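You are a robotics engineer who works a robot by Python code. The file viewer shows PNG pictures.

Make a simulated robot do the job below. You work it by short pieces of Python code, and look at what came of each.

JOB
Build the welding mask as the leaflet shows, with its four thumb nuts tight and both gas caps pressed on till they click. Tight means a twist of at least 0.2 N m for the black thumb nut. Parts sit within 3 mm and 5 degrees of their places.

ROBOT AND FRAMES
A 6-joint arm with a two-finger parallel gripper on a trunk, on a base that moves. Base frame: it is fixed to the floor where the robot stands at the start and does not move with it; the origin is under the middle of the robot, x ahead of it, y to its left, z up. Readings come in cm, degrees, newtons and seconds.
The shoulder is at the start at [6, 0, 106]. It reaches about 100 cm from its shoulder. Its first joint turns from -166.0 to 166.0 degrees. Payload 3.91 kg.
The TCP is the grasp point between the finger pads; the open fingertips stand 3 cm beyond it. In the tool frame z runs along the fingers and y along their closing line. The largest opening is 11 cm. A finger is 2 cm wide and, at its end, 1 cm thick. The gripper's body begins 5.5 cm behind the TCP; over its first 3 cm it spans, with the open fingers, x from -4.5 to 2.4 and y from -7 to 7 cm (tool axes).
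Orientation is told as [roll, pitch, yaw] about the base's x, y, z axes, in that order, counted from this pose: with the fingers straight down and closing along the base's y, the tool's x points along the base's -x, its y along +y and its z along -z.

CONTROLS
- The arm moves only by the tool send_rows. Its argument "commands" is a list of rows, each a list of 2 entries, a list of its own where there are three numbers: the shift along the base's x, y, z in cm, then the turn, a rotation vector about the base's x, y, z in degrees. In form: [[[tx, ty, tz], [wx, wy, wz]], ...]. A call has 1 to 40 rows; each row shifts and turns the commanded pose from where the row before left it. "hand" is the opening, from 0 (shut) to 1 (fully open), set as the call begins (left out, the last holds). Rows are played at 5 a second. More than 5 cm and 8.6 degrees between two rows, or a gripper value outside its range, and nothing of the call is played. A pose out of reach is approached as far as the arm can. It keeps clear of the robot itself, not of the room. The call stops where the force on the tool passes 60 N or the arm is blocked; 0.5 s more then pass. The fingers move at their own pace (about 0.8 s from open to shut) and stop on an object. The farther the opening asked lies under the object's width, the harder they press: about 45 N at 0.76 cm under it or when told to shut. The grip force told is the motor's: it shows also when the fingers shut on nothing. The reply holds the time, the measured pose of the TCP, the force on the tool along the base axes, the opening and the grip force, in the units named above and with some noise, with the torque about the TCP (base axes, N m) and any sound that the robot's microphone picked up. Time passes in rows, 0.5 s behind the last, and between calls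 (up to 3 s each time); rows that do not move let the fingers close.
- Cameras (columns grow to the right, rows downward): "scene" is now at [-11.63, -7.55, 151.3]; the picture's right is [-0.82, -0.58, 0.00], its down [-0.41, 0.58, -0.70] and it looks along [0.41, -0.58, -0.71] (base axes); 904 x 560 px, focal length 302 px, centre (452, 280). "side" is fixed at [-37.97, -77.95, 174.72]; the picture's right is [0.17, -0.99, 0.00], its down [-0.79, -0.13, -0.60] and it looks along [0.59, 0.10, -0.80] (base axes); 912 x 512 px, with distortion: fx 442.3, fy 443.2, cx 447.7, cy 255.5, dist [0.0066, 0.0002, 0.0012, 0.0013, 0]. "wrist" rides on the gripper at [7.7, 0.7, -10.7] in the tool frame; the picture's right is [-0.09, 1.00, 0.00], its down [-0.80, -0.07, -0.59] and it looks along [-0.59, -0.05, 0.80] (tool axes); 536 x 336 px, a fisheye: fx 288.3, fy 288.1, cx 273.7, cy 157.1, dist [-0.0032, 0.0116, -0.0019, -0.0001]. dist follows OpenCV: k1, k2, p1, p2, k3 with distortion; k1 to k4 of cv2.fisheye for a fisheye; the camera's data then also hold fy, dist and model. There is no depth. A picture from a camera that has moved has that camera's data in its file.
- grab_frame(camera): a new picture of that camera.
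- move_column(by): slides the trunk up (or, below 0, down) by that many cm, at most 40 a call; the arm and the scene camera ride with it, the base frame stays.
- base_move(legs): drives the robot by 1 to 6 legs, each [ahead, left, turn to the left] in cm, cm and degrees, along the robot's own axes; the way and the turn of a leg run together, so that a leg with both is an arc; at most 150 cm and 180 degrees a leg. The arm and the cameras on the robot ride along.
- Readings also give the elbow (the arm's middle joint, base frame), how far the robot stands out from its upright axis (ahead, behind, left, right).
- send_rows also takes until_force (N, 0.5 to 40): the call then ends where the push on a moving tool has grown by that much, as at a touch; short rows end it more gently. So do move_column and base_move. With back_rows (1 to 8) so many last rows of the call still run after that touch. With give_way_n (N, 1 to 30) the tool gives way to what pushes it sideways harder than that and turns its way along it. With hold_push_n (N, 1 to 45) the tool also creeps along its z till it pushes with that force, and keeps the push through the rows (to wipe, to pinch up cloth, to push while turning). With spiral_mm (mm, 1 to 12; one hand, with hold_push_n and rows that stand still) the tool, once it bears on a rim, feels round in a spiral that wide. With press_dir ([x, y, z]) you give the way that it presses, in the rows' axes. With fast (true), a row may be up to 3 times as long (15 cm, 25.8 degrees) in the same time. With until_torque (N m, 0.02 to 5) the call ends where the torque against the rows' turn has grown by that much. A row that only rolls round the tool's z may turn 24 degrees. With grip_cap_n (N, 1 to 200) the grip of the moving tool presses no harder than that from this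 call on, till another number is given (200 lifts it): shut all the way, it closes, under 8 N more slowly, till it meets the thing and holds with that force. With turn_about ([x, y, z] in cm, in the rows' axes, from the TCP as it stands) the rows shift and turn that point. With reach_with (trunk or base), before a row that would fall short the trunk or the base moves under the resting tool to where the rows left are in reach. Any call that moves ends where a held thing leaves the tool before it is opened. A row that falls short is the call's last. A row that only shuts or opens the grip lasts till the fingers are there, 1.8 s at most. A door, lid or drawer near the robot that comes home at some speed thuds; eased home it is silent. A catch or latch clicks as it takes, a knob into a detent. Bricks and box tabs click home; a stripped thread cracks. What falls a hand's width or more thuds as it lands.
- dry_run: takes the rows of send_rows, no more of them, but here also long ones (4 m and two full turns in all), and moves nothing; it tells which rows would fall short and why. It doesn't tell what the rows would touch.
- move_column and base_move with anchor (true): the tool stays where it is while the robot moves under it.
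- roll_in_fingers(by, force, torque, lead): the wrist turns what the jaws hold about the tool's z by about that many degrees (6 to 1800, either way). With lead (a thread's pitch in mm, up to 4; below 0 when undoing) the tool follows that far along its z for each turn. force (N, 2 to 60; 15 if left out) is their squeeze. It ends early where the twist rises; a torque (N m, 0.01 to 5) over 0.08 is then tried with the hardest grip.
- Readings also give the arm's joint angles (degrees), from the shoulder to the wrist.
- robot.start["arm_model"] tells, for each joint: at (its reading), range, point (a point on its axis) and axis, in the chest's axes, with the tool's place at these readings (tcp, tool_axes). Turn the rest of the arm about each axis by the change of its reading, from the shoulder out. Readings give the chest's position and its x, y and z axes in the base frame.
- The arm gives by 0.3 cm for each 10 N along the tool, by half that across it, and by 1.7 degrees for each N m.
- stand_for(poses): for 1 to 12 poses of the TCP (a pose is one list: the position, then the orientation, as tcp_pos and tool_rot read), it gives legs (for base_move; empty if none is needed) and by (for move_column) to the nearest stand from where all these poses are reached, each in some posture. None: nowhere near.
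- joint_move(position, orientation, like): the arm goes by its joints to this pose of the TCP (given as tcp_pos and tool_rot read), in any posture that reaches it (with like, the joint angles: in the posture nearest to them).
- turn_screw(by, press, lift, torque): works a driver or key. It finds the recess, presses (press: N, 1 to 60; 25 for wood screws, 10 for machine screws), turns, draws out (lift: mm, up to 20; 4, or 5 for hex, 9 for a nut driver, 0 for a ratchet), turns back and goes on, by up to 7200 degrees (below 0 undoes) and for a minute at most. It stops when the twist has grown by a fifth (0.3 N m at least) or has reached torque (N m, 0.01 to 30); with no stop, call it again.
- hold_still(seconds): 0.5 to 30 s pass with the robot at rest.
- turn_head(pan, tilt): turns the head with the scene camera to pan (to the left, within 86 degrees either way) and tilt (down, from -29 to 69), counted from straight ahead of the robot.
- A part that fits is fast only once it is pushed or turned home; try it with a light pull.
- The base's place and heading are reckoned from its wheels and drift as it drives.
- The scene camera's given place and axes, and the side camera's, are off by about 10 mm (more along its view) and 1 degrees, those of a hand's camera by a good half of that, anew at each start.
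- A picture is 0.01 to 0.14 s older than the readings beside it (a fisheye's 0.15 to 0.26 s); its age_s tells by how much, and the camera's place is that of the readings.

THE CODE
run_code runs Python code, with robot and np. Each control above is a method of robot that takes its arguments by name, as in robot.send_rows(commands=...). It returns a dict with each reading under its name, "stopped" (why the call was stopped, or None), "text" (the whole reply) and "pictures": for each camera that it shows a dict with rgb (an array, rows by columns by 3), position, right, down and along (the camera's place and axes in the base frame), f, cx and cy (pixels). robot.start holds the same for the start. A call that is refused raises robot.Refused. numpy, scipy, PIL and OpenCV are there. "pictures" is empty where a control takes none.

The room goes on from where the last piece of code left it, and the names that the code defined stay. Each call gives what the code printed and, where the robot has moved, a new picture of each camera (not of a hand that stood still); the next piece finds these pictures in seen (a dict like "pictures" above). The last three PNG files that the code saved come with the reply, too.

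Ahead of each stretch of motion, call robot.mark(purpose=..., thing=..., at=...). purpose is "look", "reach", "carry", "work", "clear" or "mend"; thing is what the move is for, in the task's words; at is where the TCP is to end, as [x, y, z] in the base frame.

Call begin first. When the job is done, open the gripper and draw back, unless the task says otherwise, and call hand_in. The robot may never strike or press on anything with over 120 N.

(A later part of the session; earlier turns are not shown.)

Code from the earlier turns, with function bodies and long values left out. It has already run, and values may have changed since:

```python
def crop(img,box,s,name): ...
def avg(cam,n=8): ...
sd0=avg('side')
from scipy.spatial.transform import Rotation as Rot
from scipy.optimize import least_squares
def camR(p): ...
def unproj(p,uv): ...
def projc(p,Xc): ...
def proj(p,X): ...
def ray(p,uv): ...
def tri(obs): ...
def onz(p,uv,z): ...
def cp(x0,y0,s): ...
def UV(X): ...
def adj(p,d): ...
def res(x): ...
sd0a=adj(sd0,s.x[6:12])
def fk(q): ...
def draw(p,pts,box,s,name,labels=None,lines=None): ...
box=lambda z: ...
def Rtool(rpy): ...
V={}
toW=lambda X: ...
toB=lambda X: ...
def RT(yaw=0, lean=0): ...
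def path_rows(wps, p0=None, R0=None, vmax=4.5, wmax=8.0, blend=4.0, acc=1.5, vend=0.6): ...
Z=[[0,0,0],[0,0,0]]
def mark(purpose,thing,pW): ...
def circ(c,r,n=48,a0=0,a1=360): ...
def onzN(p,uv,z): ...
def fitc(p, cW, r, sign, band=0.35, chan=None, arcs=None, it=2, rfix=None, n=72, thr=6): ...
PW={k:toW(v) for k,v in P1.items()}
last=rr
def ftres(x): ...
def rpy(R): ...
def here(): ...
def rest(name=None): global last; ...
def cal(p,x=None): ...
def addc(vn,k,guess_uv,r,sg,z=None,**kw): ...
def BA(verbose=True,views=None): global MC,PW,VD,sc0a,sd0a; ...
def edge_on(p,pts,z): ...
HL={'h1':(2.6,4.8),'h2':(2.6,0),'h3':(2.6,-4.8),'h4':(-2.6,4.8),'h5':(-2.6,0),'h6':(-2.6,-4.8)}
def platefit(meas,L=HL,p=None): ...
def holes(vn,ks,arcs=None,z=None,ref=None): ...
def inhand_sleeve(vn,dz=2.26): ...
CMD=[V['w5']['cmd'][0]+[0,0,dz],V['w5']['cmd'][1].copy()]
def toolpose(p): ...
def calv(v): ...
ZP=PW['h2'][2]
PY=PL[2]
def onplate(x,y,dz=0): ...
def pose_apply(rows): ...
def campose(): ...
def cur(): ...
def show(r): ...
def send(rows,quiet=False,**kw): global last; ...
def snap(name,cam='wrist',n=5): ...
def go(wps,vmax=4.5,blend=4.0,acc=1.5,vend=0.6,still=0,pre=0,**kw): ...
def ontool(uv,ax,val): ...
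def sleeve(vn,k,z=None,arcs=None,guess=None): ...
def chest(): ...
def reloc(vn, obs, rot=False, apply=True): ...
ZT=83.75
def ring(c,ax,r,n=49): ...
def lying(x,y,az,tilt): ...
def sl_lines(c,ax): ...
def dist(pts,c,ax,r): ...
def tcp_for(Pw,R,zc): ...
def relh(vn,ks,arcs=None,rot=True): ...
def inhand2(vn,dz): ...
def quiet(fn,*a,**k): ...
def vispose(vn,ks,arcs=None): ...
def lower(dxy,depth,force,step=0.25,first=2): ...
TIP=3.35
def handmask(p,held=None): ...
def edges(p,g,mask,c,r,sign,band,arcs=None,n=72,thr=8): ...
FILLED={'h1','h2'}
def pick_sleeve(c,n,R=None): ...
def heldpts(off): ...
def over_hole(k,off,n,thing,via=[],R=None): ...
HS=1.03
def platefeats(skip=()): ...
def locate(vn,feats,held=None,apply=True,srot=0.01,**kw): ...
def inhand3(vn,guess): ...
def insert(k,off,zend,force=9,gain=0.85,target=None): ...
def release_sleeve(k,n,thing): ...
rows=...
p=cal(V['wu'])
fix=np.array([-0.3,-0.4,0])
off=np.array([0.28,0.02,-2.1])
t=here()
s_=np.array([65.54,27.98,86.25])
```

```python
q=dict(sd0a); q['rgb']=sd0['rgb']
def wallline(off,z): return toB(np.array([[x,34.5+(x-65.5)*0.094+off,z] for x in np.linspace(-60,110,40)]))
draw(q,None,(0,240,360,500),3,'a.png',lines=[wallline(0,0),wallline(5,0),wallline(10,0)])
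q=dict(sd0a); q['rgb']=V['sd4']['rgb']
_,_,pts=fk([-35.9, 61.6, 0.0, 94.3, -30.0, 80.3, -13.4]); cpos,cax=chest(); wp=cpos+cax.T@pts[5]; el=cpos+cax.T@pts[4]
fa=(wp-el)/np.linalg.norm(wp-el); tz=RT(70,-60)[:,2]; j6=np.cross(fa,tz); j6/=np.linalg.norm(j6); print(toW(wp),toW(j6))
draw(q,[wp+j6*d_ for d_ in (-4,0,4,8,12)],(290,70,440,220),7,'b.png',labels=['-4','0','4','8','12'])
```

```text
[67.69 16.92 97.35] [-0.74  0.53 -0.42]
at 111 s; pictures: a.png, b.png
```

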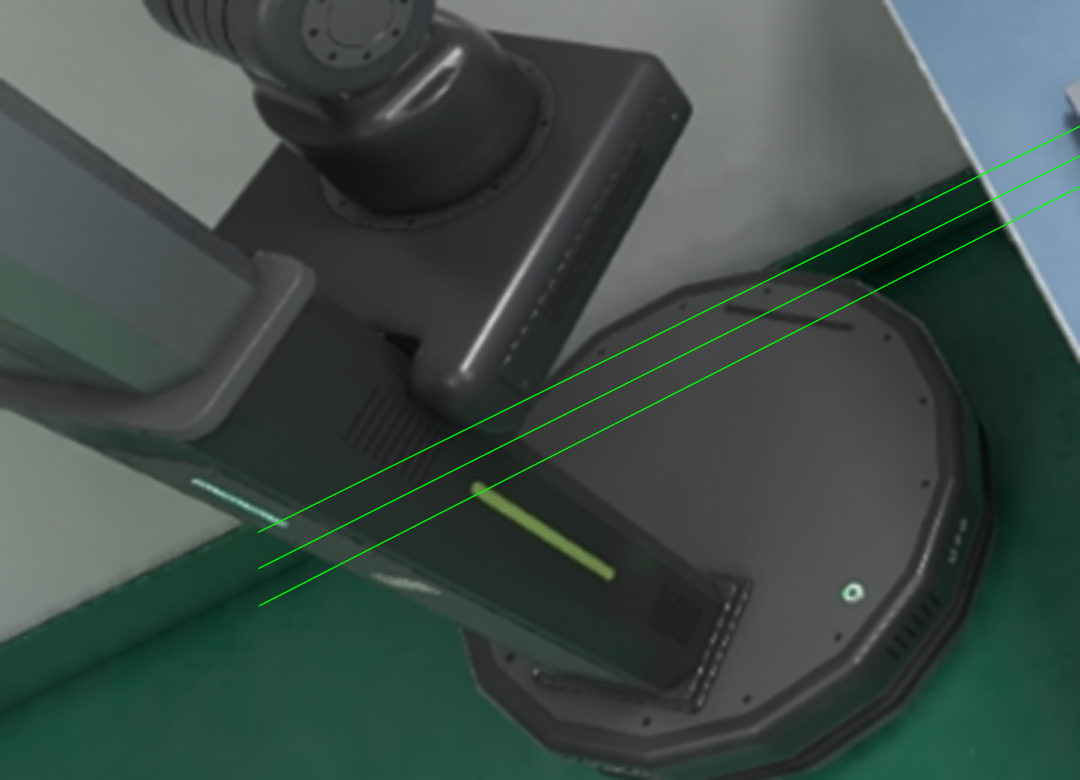

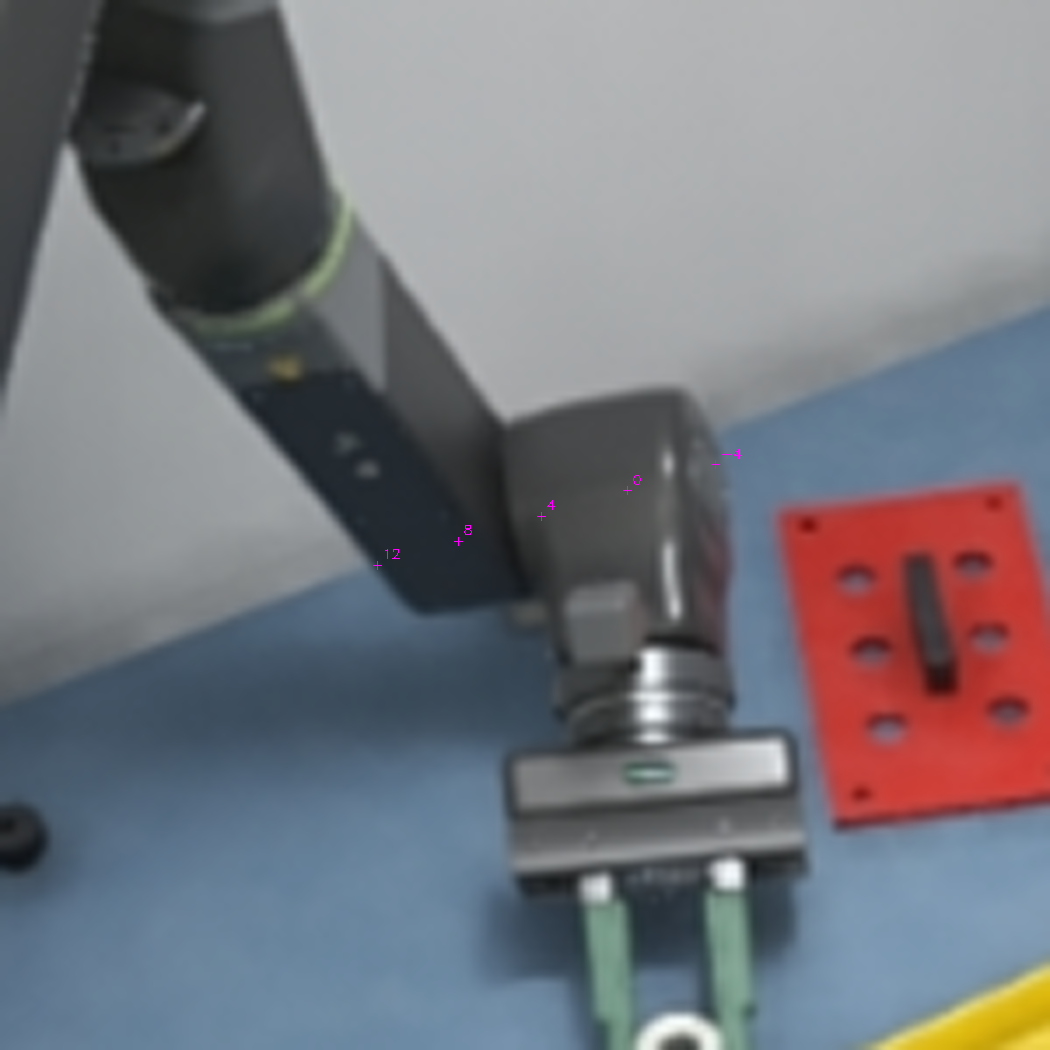

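```python
CP,CA=chest()
def ik(tB,R,q0):
    tc=CA@(tB-CP); Rc=CA@R; idx=[0,1,3,4,5,6]
    def f(x):
        q=list(q0)
        for i,v in zip(idx,x): q[i]=v
        t,Rr,_=fk(q); return np.r_[t-tc,Rot.from_matrix(Rr@Rc.T).as_rotvec()*30]
    s=least_squares(f,[q0[i] for i in idx]); q=list(q0)
    for i,v in zip(idx,s.x): q[i]=v
    return np.array(q),np.abs(s.fun).max()
def bodypts(tB,R,q):
    _,_,pts=fk(q); wp=CP+CA.T@pts[5]; el=CP+CA.T@pts[4]; fa=(wp-el)/np.linalg.norm(wp-el)
    j6=np.cross(fa,R[:,2]); j6*=np.sign(q[5])/np.linalg.norm(j6); n=np.cross(fa,j6); P={}
    P['forearm']=[wp+j6*a+fa*b+n*c for a in (4,10) for b in (-15,3.5) for c in (-4,4)]
    P['wrist']=[wp+j6*a+4.8*(fa*np.cos(t)+n*np.sin(t)) for a in (-4.5,4.5) for t in np.arange(0,6.28,0.4)]
    P['body']=[tB+R@[x,y,z] for x in (-2.7,2.7) for y in (-7.2,7.2) for z in (-5.2,-11)]+[tB+R@[-4.8,y,z] for y in (-2.5,2.5) for z in (-5.2,-11)]
    P['camera']=[tB+R@[x,y,z] for x in (6,10.5) for y in (-1.5,3) for z in (-9,-14)]
    P['tips']=[tB+R@[x,y,TIP] for x in (-1.2,0.8) for y in (-3.3,3.3)]
    return {k:toW(np.array(v)) for k,v in P.items()}
def clear(pW,R,q0=None):
    q,e=ik(toB(pW),R,last['joint angles'] if q0 is None else q0); P=bodypts(toB(pW),R,q)
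    L={k:round(float((34.5+(v[:,0]-65.5)*0.094-v[:,1]).min()),1) for k,v in P.items()}
    B={k:round(float((106.3-0.094*v[:,1]-v[:,0]).min()),1) for k,v in P.items()}
    Zm={k:round(float(v[:,2].min()),1) for k,v in P.items()}
    return q,round(e,2),L,B,Zm
for yw,ln in [(PY+90,15),(PY+90,20),(PY+90,25),(70,22)]:
    R=RT(yw,ln); g=tcp_for(s_-[0,0,0.5],R,2.4); q,e_,L,B,Zm=clear(g,R); print(yw,ln,q,e_,L)
    h=onplate(*HL['h4']); print('   hole',clear(tcp_for(h+[0,0,1.3],R,2.4),R)[:2])
```

```text
95.3797133127805 15 [-42.34  48.85   0.    85.4   19.57  38.37 -68.23] 0.0 {'forearm': 1.4, 'wrist': 6.9, 'body': 3.8, 'camera': 15.3, 'tips': 5.1}
   hole (array([  25.71,   34.02,    0.  ,  110.78,   18.25,   44.67, -135.74]), np.float64(0.0))
95.3797133127805 20 [-40.1   48.63   0.    85.89  27.83  37.26 -76.96] 0.0 {'forearm': 3.2, 'wrist': 8.4, 'body': 4.6, 'camera': 16.1, 'tips': 5.1}
   hole (array([  28.49,   35.73,    0.  ,  108.22,   21.68,   49.75, -140.52]), np.float64(0.0))
95.3797133127805 25 [-37.65  48.7    0.    86.22  36.52  37.12 -86.28] 0.0 {'forearm': 5.2, 'wrist': 9.9, 'body': 5.4, 'camera': 16.8, 'tips': 5.0}
   hole (array([  31.01,   37.66,    0.  ,  105.76,   24.41,   54.78, -144.36]), np.float64(0.0))
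70 22 [-42.91  46.73   0.    91.98  25.57  23.7  -49.58] 0.0 {'forearm': 3.1, 'wrist': 8.1, 'body': 3.7, 'camera': 14.2, 'tips': 3.8}
   hole (array([  32.77,   34.11,    0.  ,  111.03,   31.25,   44.63, -127.69]), np.float64(0.0))
at 111 s; pictures: none, as the robot has not moved
```

```python
RA=RT(PY+90,16); g=tcp_for(s_-[0,0,0.5],RA,2.4)-toW(-RA[:,0])*0.2; pre=g-toW(RA[:,2])*5; t=here()
rows=path_rows([([t[0],t[1],98.5],None),(pre+[0,-4,4.5],RA),(pre,None)],*cur(),blend=3)+[Z,Z]
print(robot.dry_run(commands=rows)['text'])
send(rows)
rest('wy'); PW['sA'][:2]=s_[:2]; f=sleeve('wy','sA')
```

```text
every row is in reach
t 116.0 cmd [65.75 25.76 92.81] [  0.   -16.    95.38] cam-cmd [-0.07 -0.41  0.04] read-cmd [-0.15 -0.36 -0.27] F [0.02 0.36 0.1 ] M [-0.02  0.   -0.01] gap 3.82 grip 0.0 q [-40.2, 42.7, 0.0, 87.2, 19.5, 42.7, -69.4] trunk 6.5 ['mean force: [0.04, 0.23, -0.34]']
  sA [65.82 28.02 86.3 ] r 1.513 rms 0.016 n 50 by size [65.81 28.73 85.47]
at 117 s; pictures: scene, wrist, side
```

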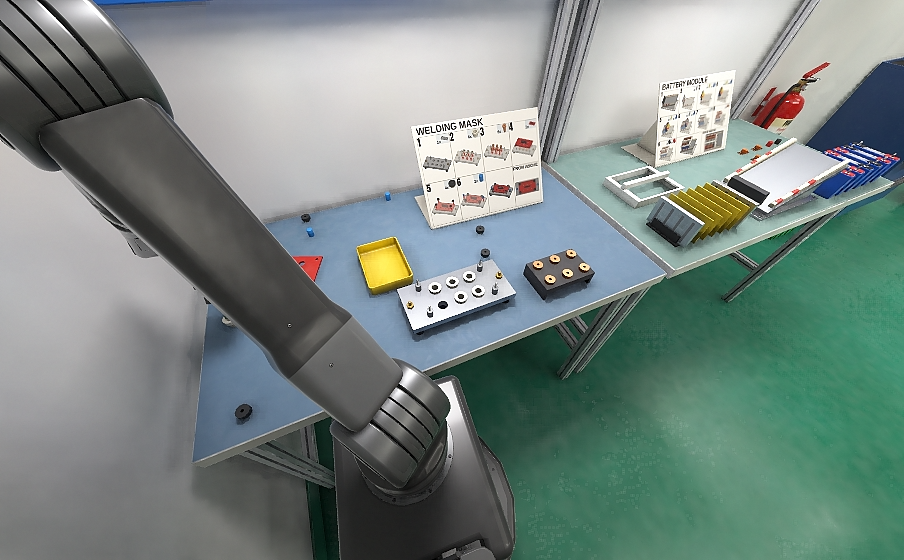

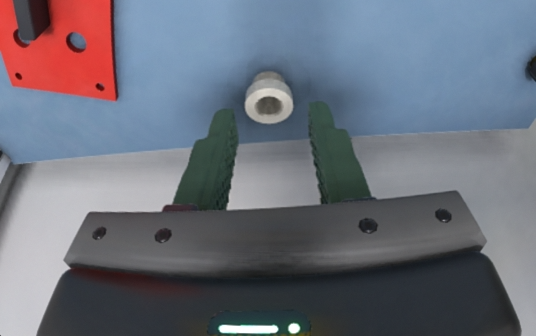

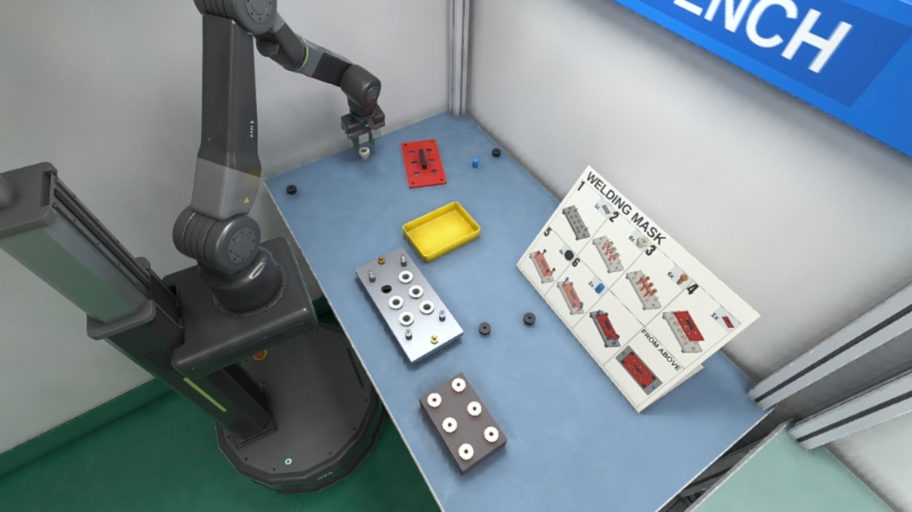

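```python
f=sleeve('wy','sA',guess=(268.5,104))
p=cal(V['wy']); draw(p,toB(f['E']),(215,50,335,150),9,'a.png')
crop(V['wy']['rgb'],(0,0,140,120),8,'b.png')
```

```text
sA [65.8  28.88 86.3 ] r 1.633 rms 0.008 n 72 by size [65.8  28.62 86.59]
at 117 s; pictures: a.png, b.png
```

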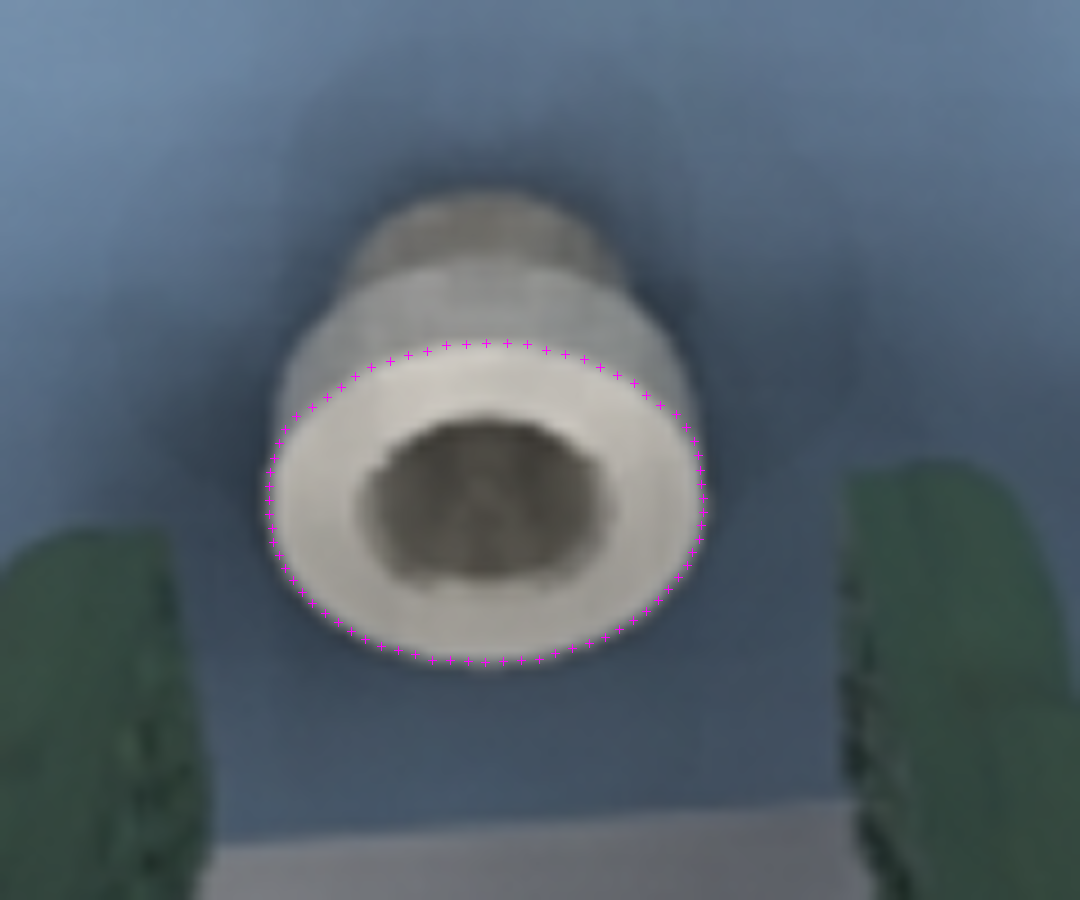

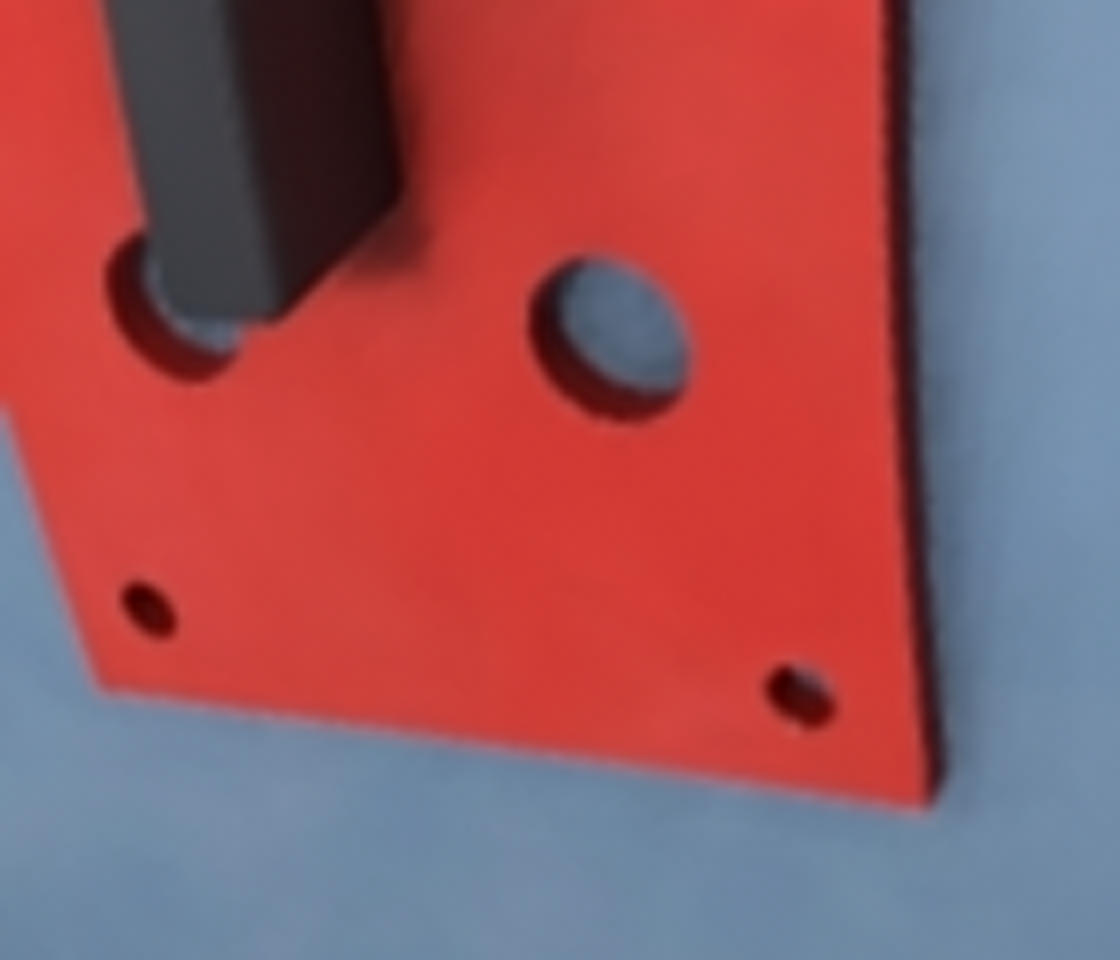

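```python
s_=np.array([65.8,28.65,86.55]); g=tcp_for(s_-[0,0,0.5],RA,2.4)-toW(-RA[:,0])*0.2
go([(g-toW(RA[:,2])*2,None),(g,None)],vmax=2.0,acc=1.0,vend=0.4,blend=1,hand=0.41,quiet=True)
send([Z,Z,Z],hand=0.0,grip_cap_n=32)
snap('wz'); off=inhand3('wz',s_-g); print(s_-g)
assert 2.95<last['finger_gap']<3.25
k='h4'; h=onplate(*HL[k]); t=here(); zt=ZP+2.55+0.55-off[2]+0.3
mark("carry","white sleeve 6",[h[0]-off[0],h[1]-off[1],91.2])
go([(t+[0,-2.5,9.5],None),([h[0]-off[0],h[1]-off[1],98],None),([h[0]-off[0],h[1]-off[1],zt],None)],still=2,blend=2.5,vmax=4,acc=0.9,vend=0.4)
assert last['stopped'] is None
rest('x1'); locate('x1',platefeats(),held=heldpts(off),pic='a.png',band=0.6); print(h-off-here())
t=here()+off
draw(cal(V['x1']),None,(200,50,350,190),8,'b.png',lines=[toB(circ(t,1.6)),toB(circ(t-[0,0,2.5],1.17,a0=190,a1=350)),toB(circ(h,1.23,a0=190,a1=350))])
```

```text
t 120.2 cmd [65.88 27.8  88.3 ] [  0.   -16.    95.38] cam-cmd [ 0.02 -0.18  0.04] read-cmd [-0.01 -0.25  0.13] F [ 0.11 -0.7   0.3 ] M [0.01 0.01 0.01] gap 3.01 grip 25.5 q [-41.8, 48.4, 0.0, 85.2, 21.0, 38.7, -69.9] trunk 6.5 ['mean force: [0.34, -0.04, -0.09]']
  in hand [-0.04  0.49 -1.75] by size [-0.05  0.76 -2.  ] r 1.560 rms 0.008 n 38
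[-0.08  0.85 -1.75]
t 125.4 cmd [ 52.89 -22.29  92.88] [  0.   -16.    95.38] cam-cmd [-0.34 -0.04  0.18] read-cmd [-0.26 -0.05 -0.08] F [-0.3  0.1 -1.2] M [-0.04  0.   -0.03] gap 3.01 grip 25.2 q [26.5, 31.4, 0.0, 110.3, 18.1, 48.6, -135.8] trunk 6.5 ['mean force: [0.06, 0.06, -0.2]']
  locate [-0.11 -0.34  0.01] [ 0.  0. -0.] n [72, 72, 0, 18, 59, 0] med 0.012
[ 0.11  0.34 -3.41]
at 126 s; pictures: scene, wrist, side, a.png, b.png
```

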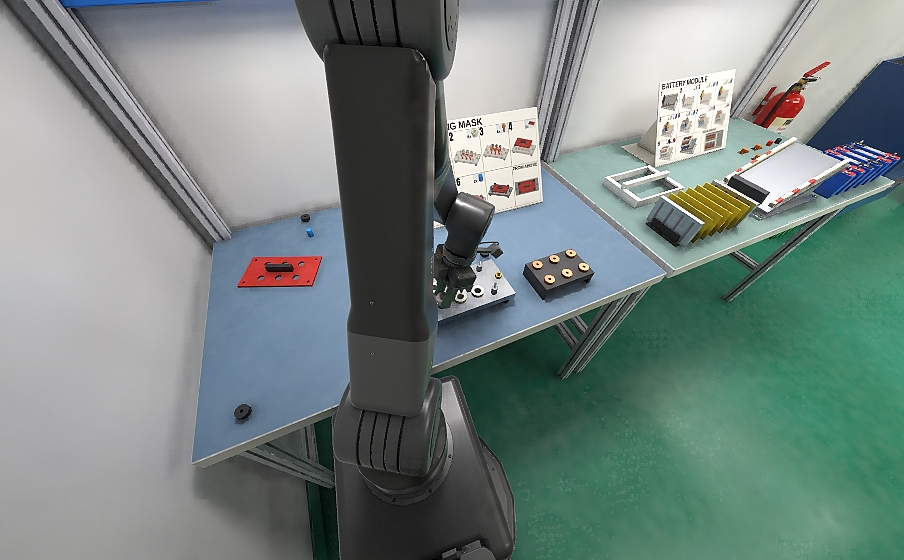

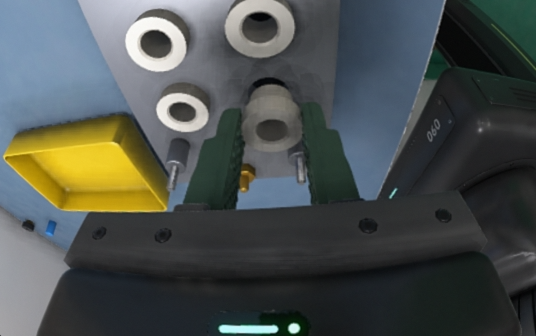

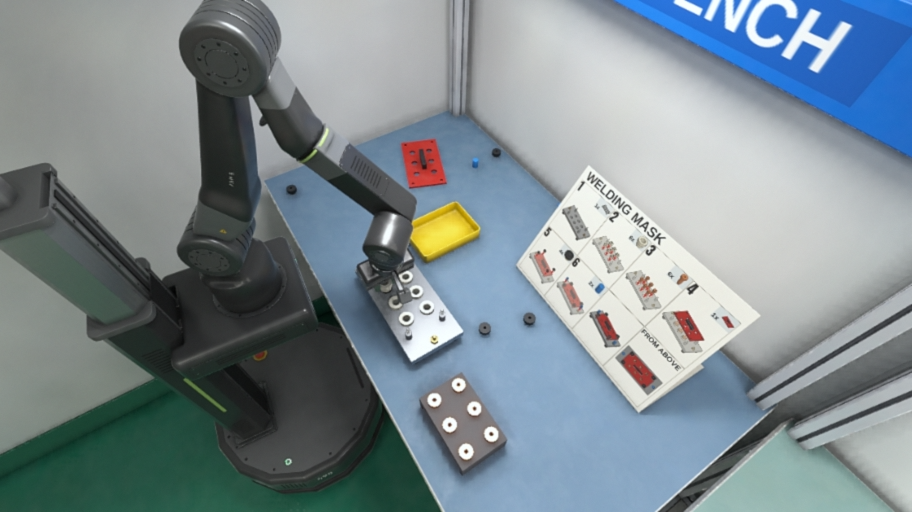

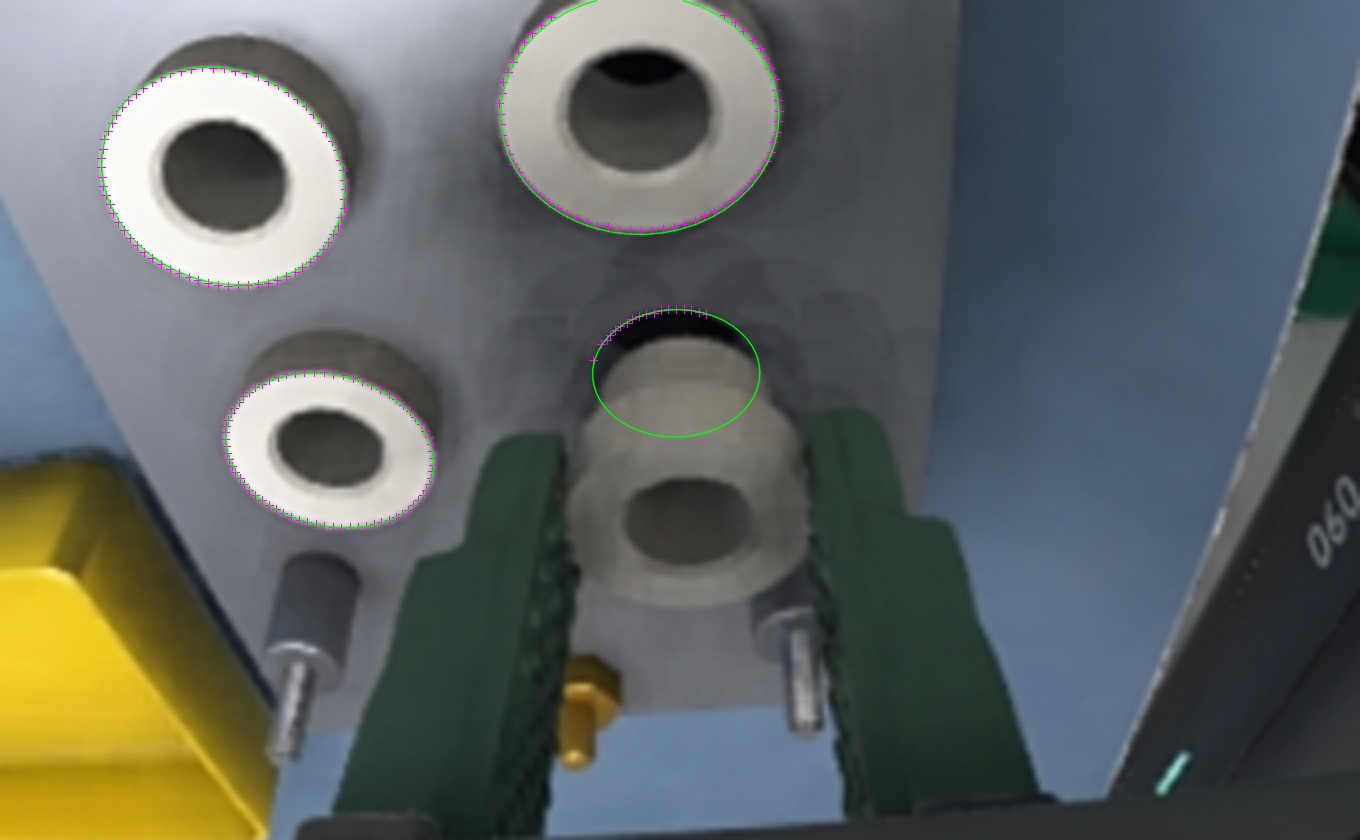

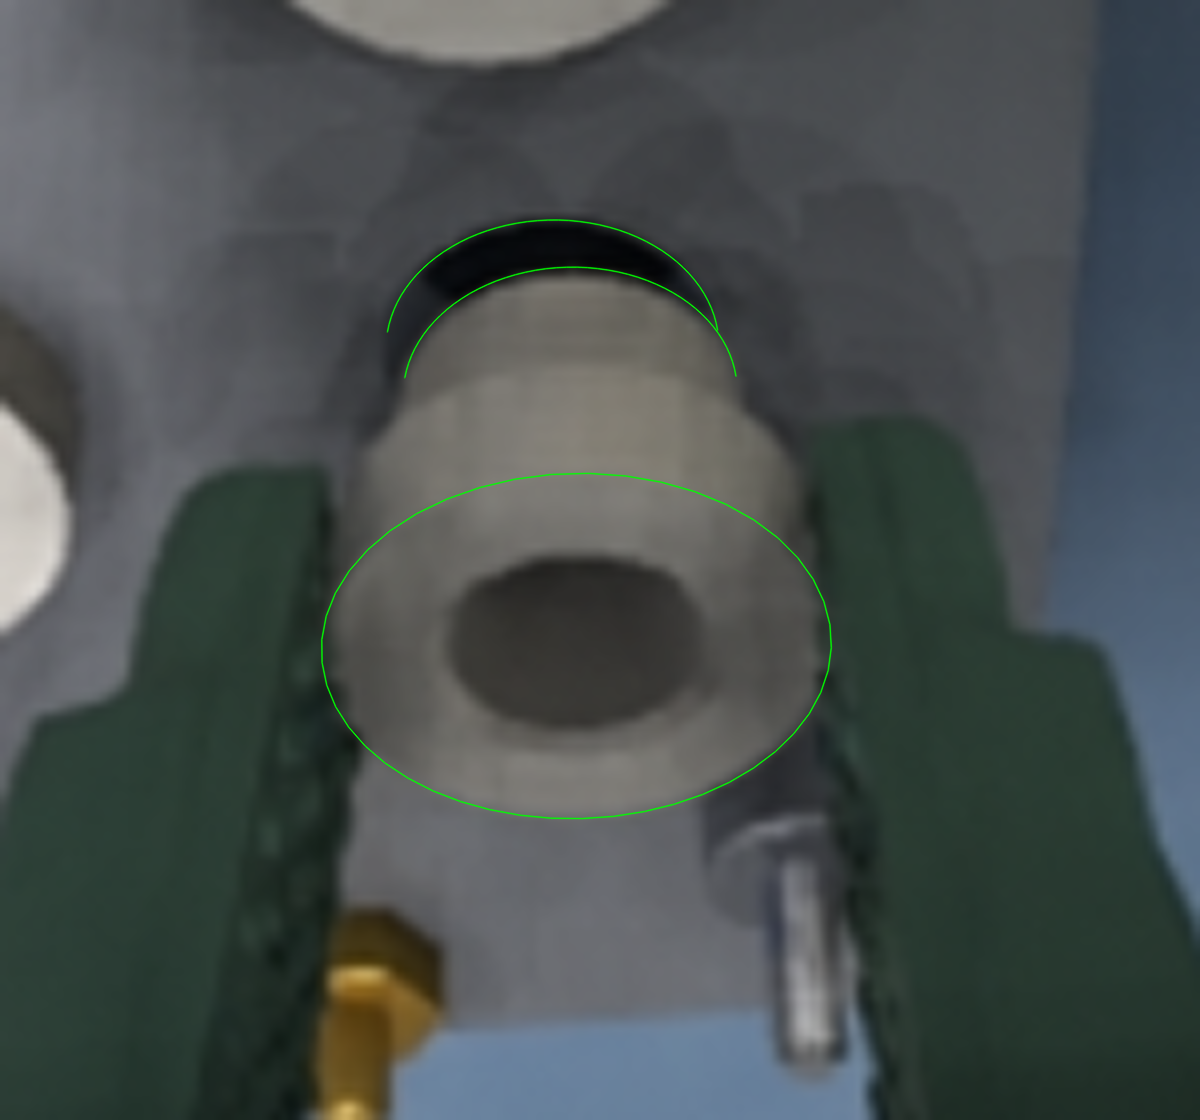

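```python
off=np.array([-0.05,0.73,-1.98])
insert('h4',off,91.2,gain=0.9)
assert last['stopped'] is None
release_sleeve('h4','x2',"white sleeve 6")
```

```text
corr [0.12 0.23] down 1.69
t 127.9 cmd [ 52.88 -22.42  91.95] [  0.   -16.    95.38] cam-cmd [-0.11  0.27  0.12] read-cmd [-0.13  0.33 -0.05] F [-2.67 -0.76 -1.7 ] M [-0.02  0.12  0.01] gap 3.01 grip 26.0 q [25.9, 32.9, 0.0, 110.3, 18.4, 47.1, -135.8] trunk 6.5 ["stopped in row 8: the force on the tool changed by as much as was asked; the commanded pose now lies on the row's line, as far along as the tool got"]
Traceback (most recent call last):
  File "code53", line 4, in <module>
    assert last['stopped'] is None
           ^^^^^^^^^^^^^^^^^^^^^^^
AssertionError
at 128 s; pictures: scene, wrist, side
```

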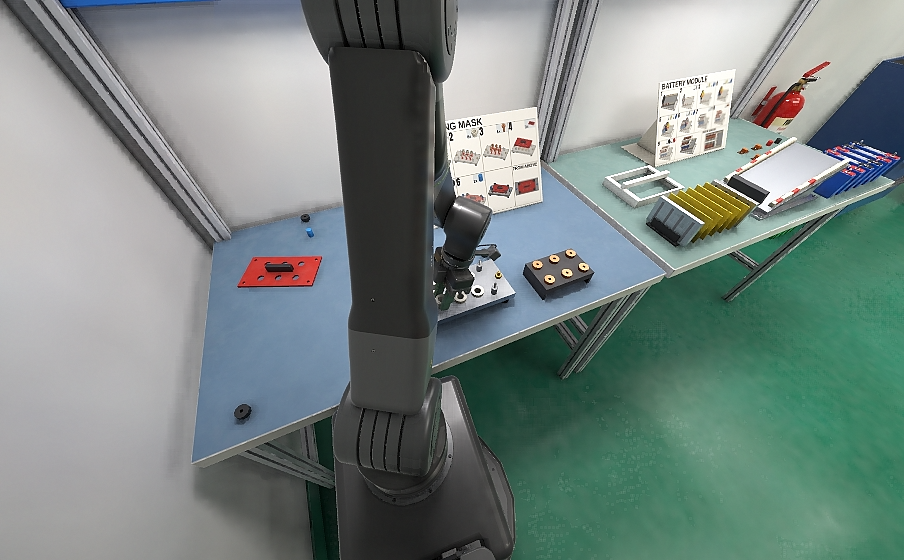

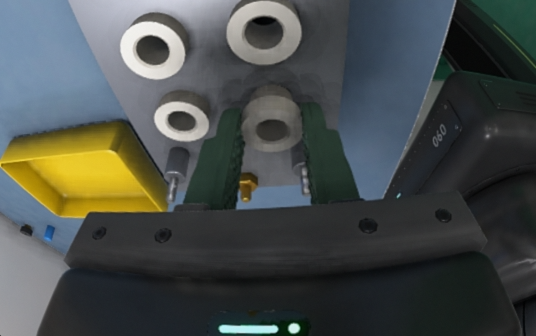

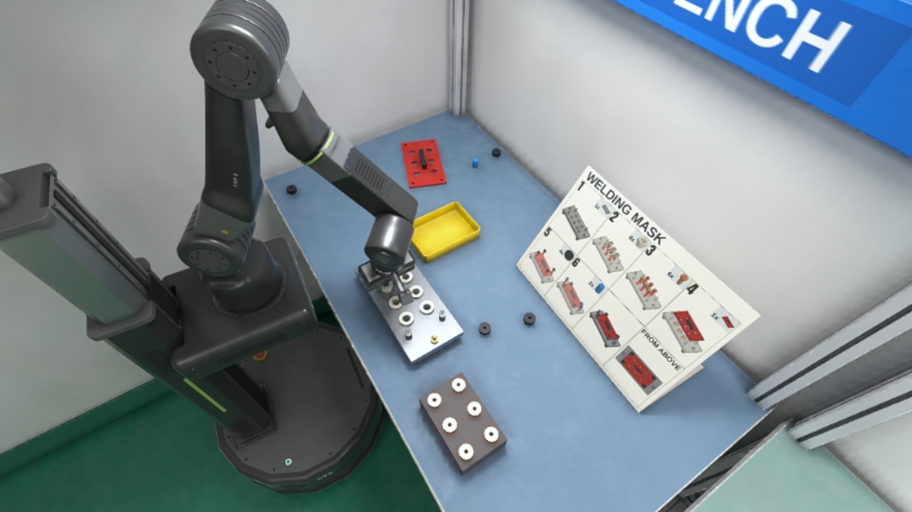

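```python
rest('x3'); show(last); locate('x3',platefeats(),held=heldpts(off)); print(h-off-here())
t=here()+off
draw(cal(V['x3']),None,(200,50,350,190),8,'b.png',lines=[toB(circ(t,1.6)),toB(circ(t-[0,0,2.5],1.17,a0=190,a1=350)),toB(circ(h,1.23,a0=190,a1=350))])
```

```text
t 128.4 cmd [ 52.88 -22.42  91.95] [  0.   -16.    95.38] cam-cmd [0.04 0.27 0.06] read-cmd [-0.11  0.31 -0.04] F [-4.2  -0.13 -1.6 ] M [-0.08  0.17  0.02] gap 3.01 grip 26.1 q [25.9, 32.9, 0.0, 110.2, 18.3, 47.3, -135.7] trunk 6.5 ['mean force: [-2.74, 1.91, -1.49]']
  locate [ 0.1   0.03 -0.06] [-0.  0. -0.] n [72, 72, 0, 0, 63, 0] med 0.014
[-0.09 -0.01 -2.3 ]
at 128 s; pictures: scene, wrist, side, b.png
```

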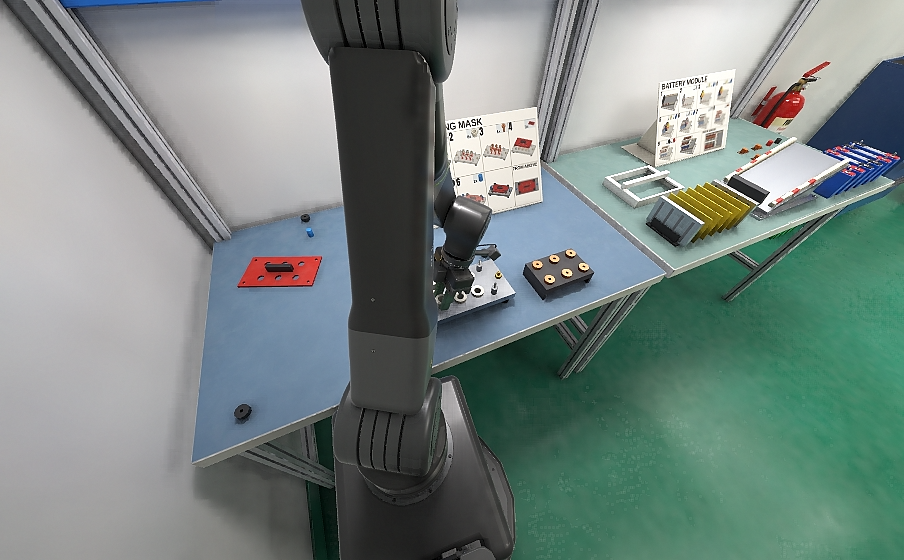

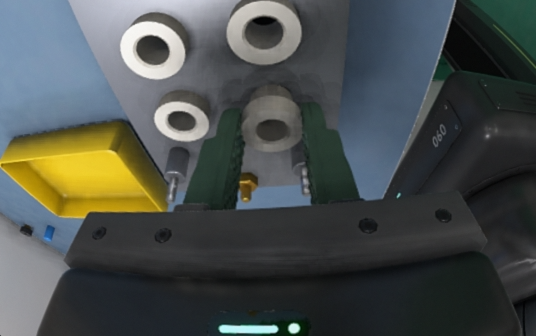

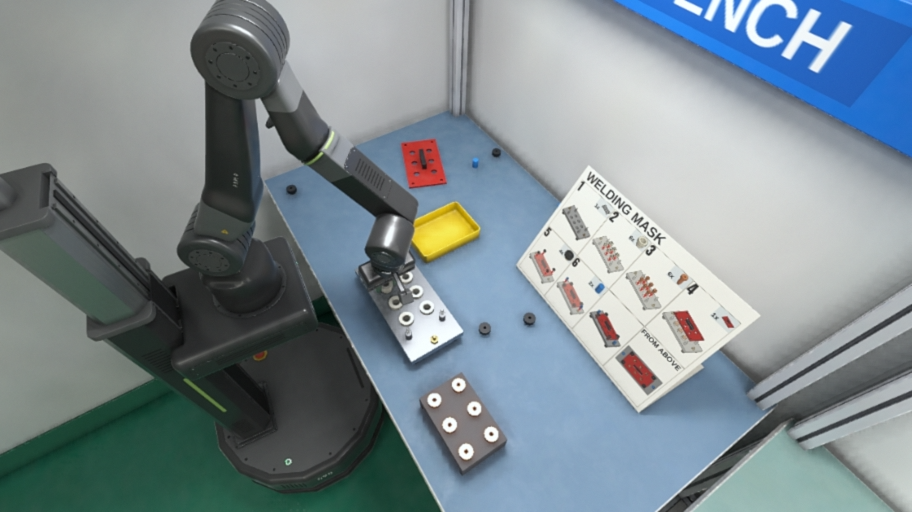

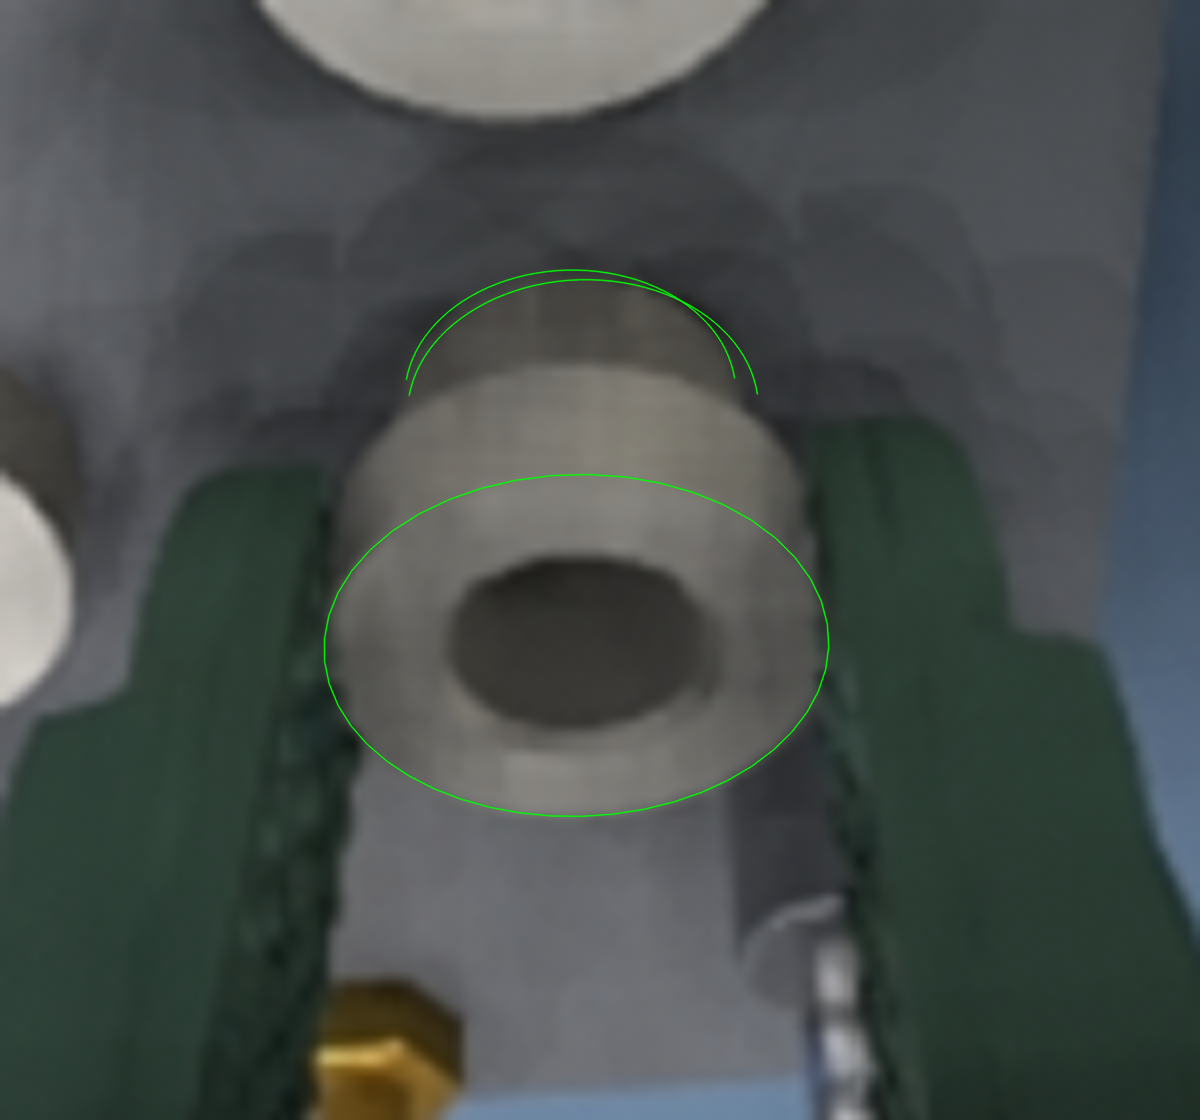

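```python
send([[toB([-0.08,0,0]).tolist(),[0,0,0]],[toB([-0.06,0,-0.05]).tolist(),[0,0,0]]]+[[[0,0,-0.22],[0,0,0]]]*3,until_force=9)
assert last['stopped'] is None
release_sleeve('h4','x2',"white sleeve 6")
```

```text
t 129.7 cmd [ 52.84 -22.39  91.18] [  0.   -16.    95.38] cam-cmd [-0.11  0.22  0.41] read-cmd [-0.07  0.24  0.39] F [-0.6 -0.3 -0.8] M [0. 0. 0.] gap 3.01 grip 25.5 q [26.2, 33.6, 0.0, 110.5, 18.9, 46.2, -136.7] trunk 6.5 []
  locate [ 0.14 -0.04  0.19] [-0.  0. -0.] n [54, 72, 0, 72, 72, 0] med 0.021
  seated? [ 0.03 -0.01  0.  ] 1.5980603149556853
at 131 s; pictures: scene, wrist, side, a.png
```

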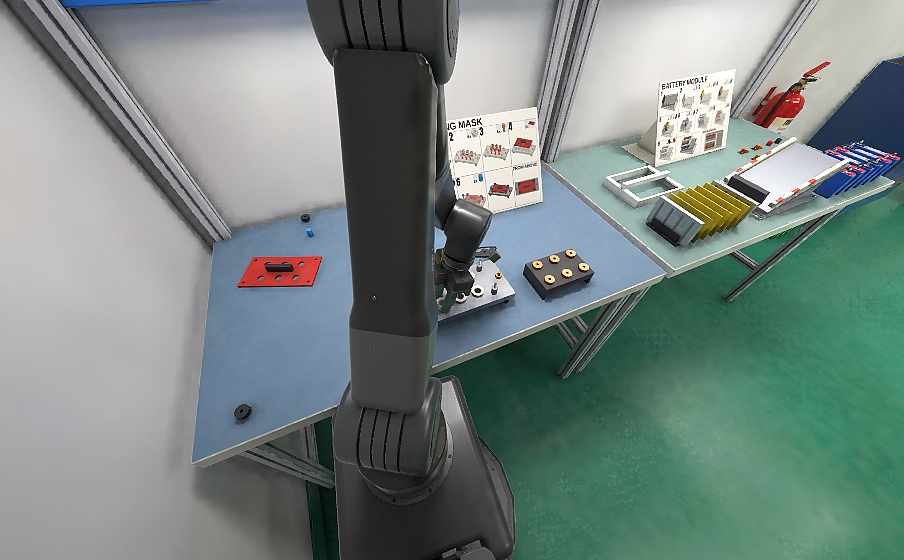

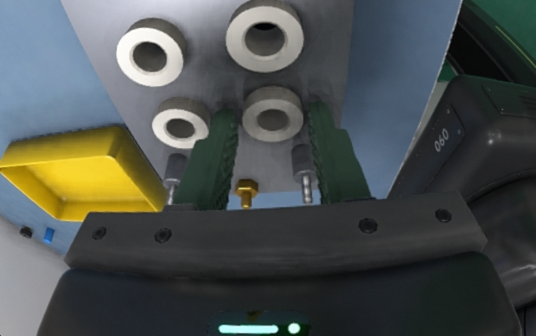

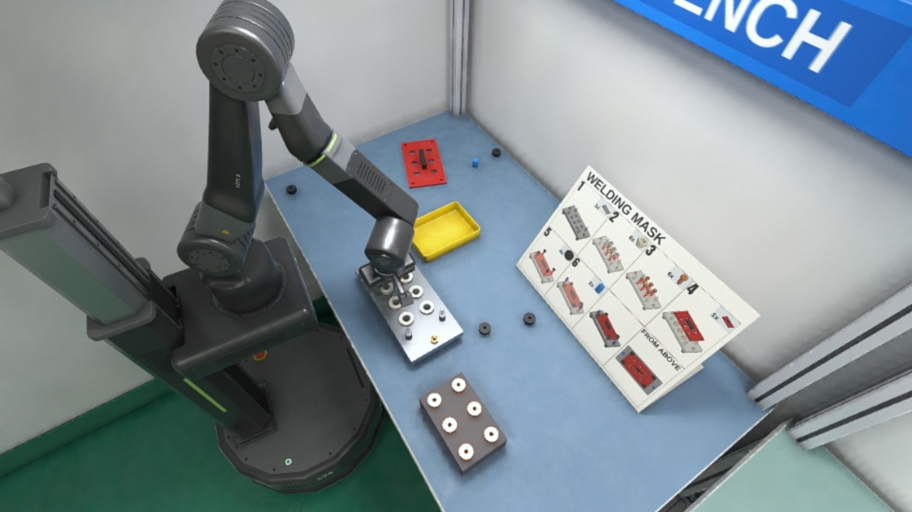

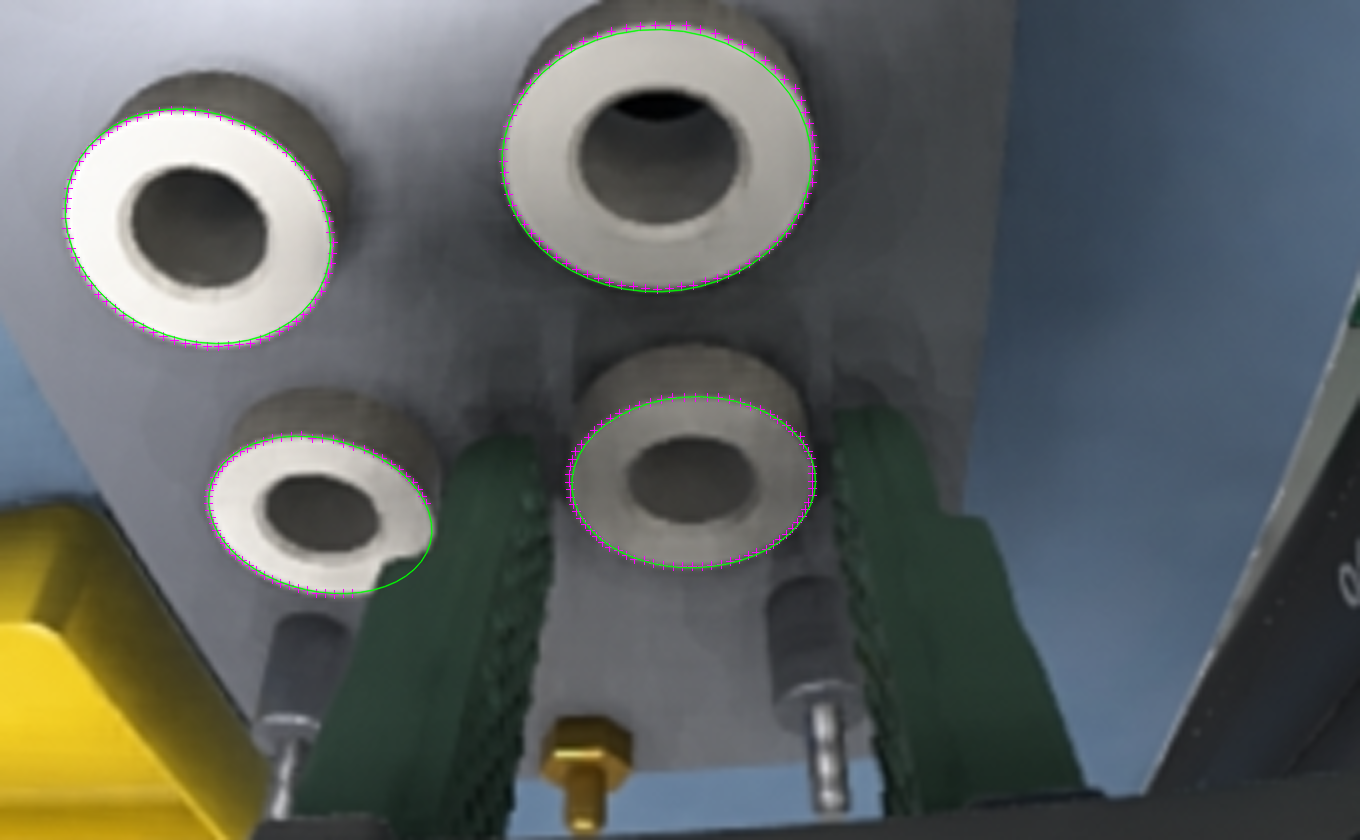

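```python
t=here(); z_=PW['z1']
mark("reach","copper nozzle 1",[z_[0]-0.2,z_[1],91.8])
go([(t+[0,-1,7],None),([z_[0]-0.2,z_[1]+2,99],RT(PY)),([z_[0]-0.2,z_[1],95],None)],blend=3,still=2)
x4=rest('x4')
ZK=['z1','z2','z3','z4','z5','z6']
for k in ZK:
    f=fitc(cal(x4),PW[k],1.3,1,band=0.6,it=3,chan=[1,0,-0.5])
    if f: print(k,f['c'],f['c']-PW[k],'r %.3f rms %.3f n %d'%(f['r'],f['rms'],f['n']))
crop(x4['rgb'],(90,0,370,190),5,'a.png')
```

```text
t 134.4 cmd [ 56.71 -49.76  95.  ] [-0.    0.    5.38] cam-cmd [-0.32  0.23 -0.1 ] read-cmd [-0.11  0.25 -0.12] F [-0.32 -0.26 -0.2 ] M [-0.03  0.01  0.01] gap 3.83 grip 0.0 q [46.0, 44.1, 0.0, 81.2, -0.1, 54.5, -52.2] trunk 6.5 ['mean force: [0.14, 0.05, 0.11]']
z1 [ 57.06 -49.93  89.  ] [ 0.15 -0.17  0.  ] r 1.320 rms 0.006 n 72
z2 [ 57.53 -55.46  89.  ] [ 0.11 -0.21  0.  ] r 1.323 rms 0.005 n 72
z3 [ 58.   -60.96  89.  ] [ 0.07 -0.25  0.  ] r 1.332 rms 0.008 n 72
z4 [ 51.43 -50.41  89.  ] [ 0.11 -0.14  0.  ] r 1.319 rms 0.002 n 45
z5 [ 51.91 -55.94  89.  ] [ 0.07 -0.18  0.  ] r 1.323 rms 0.004 n 62
z6 [ 52.39 -61.45  89.  ] [ 0.03 -0.2   0.  ] r 1.333 rms 0.007 n 72
at 135 s; pictures: scene, wrist, side, a.png
```

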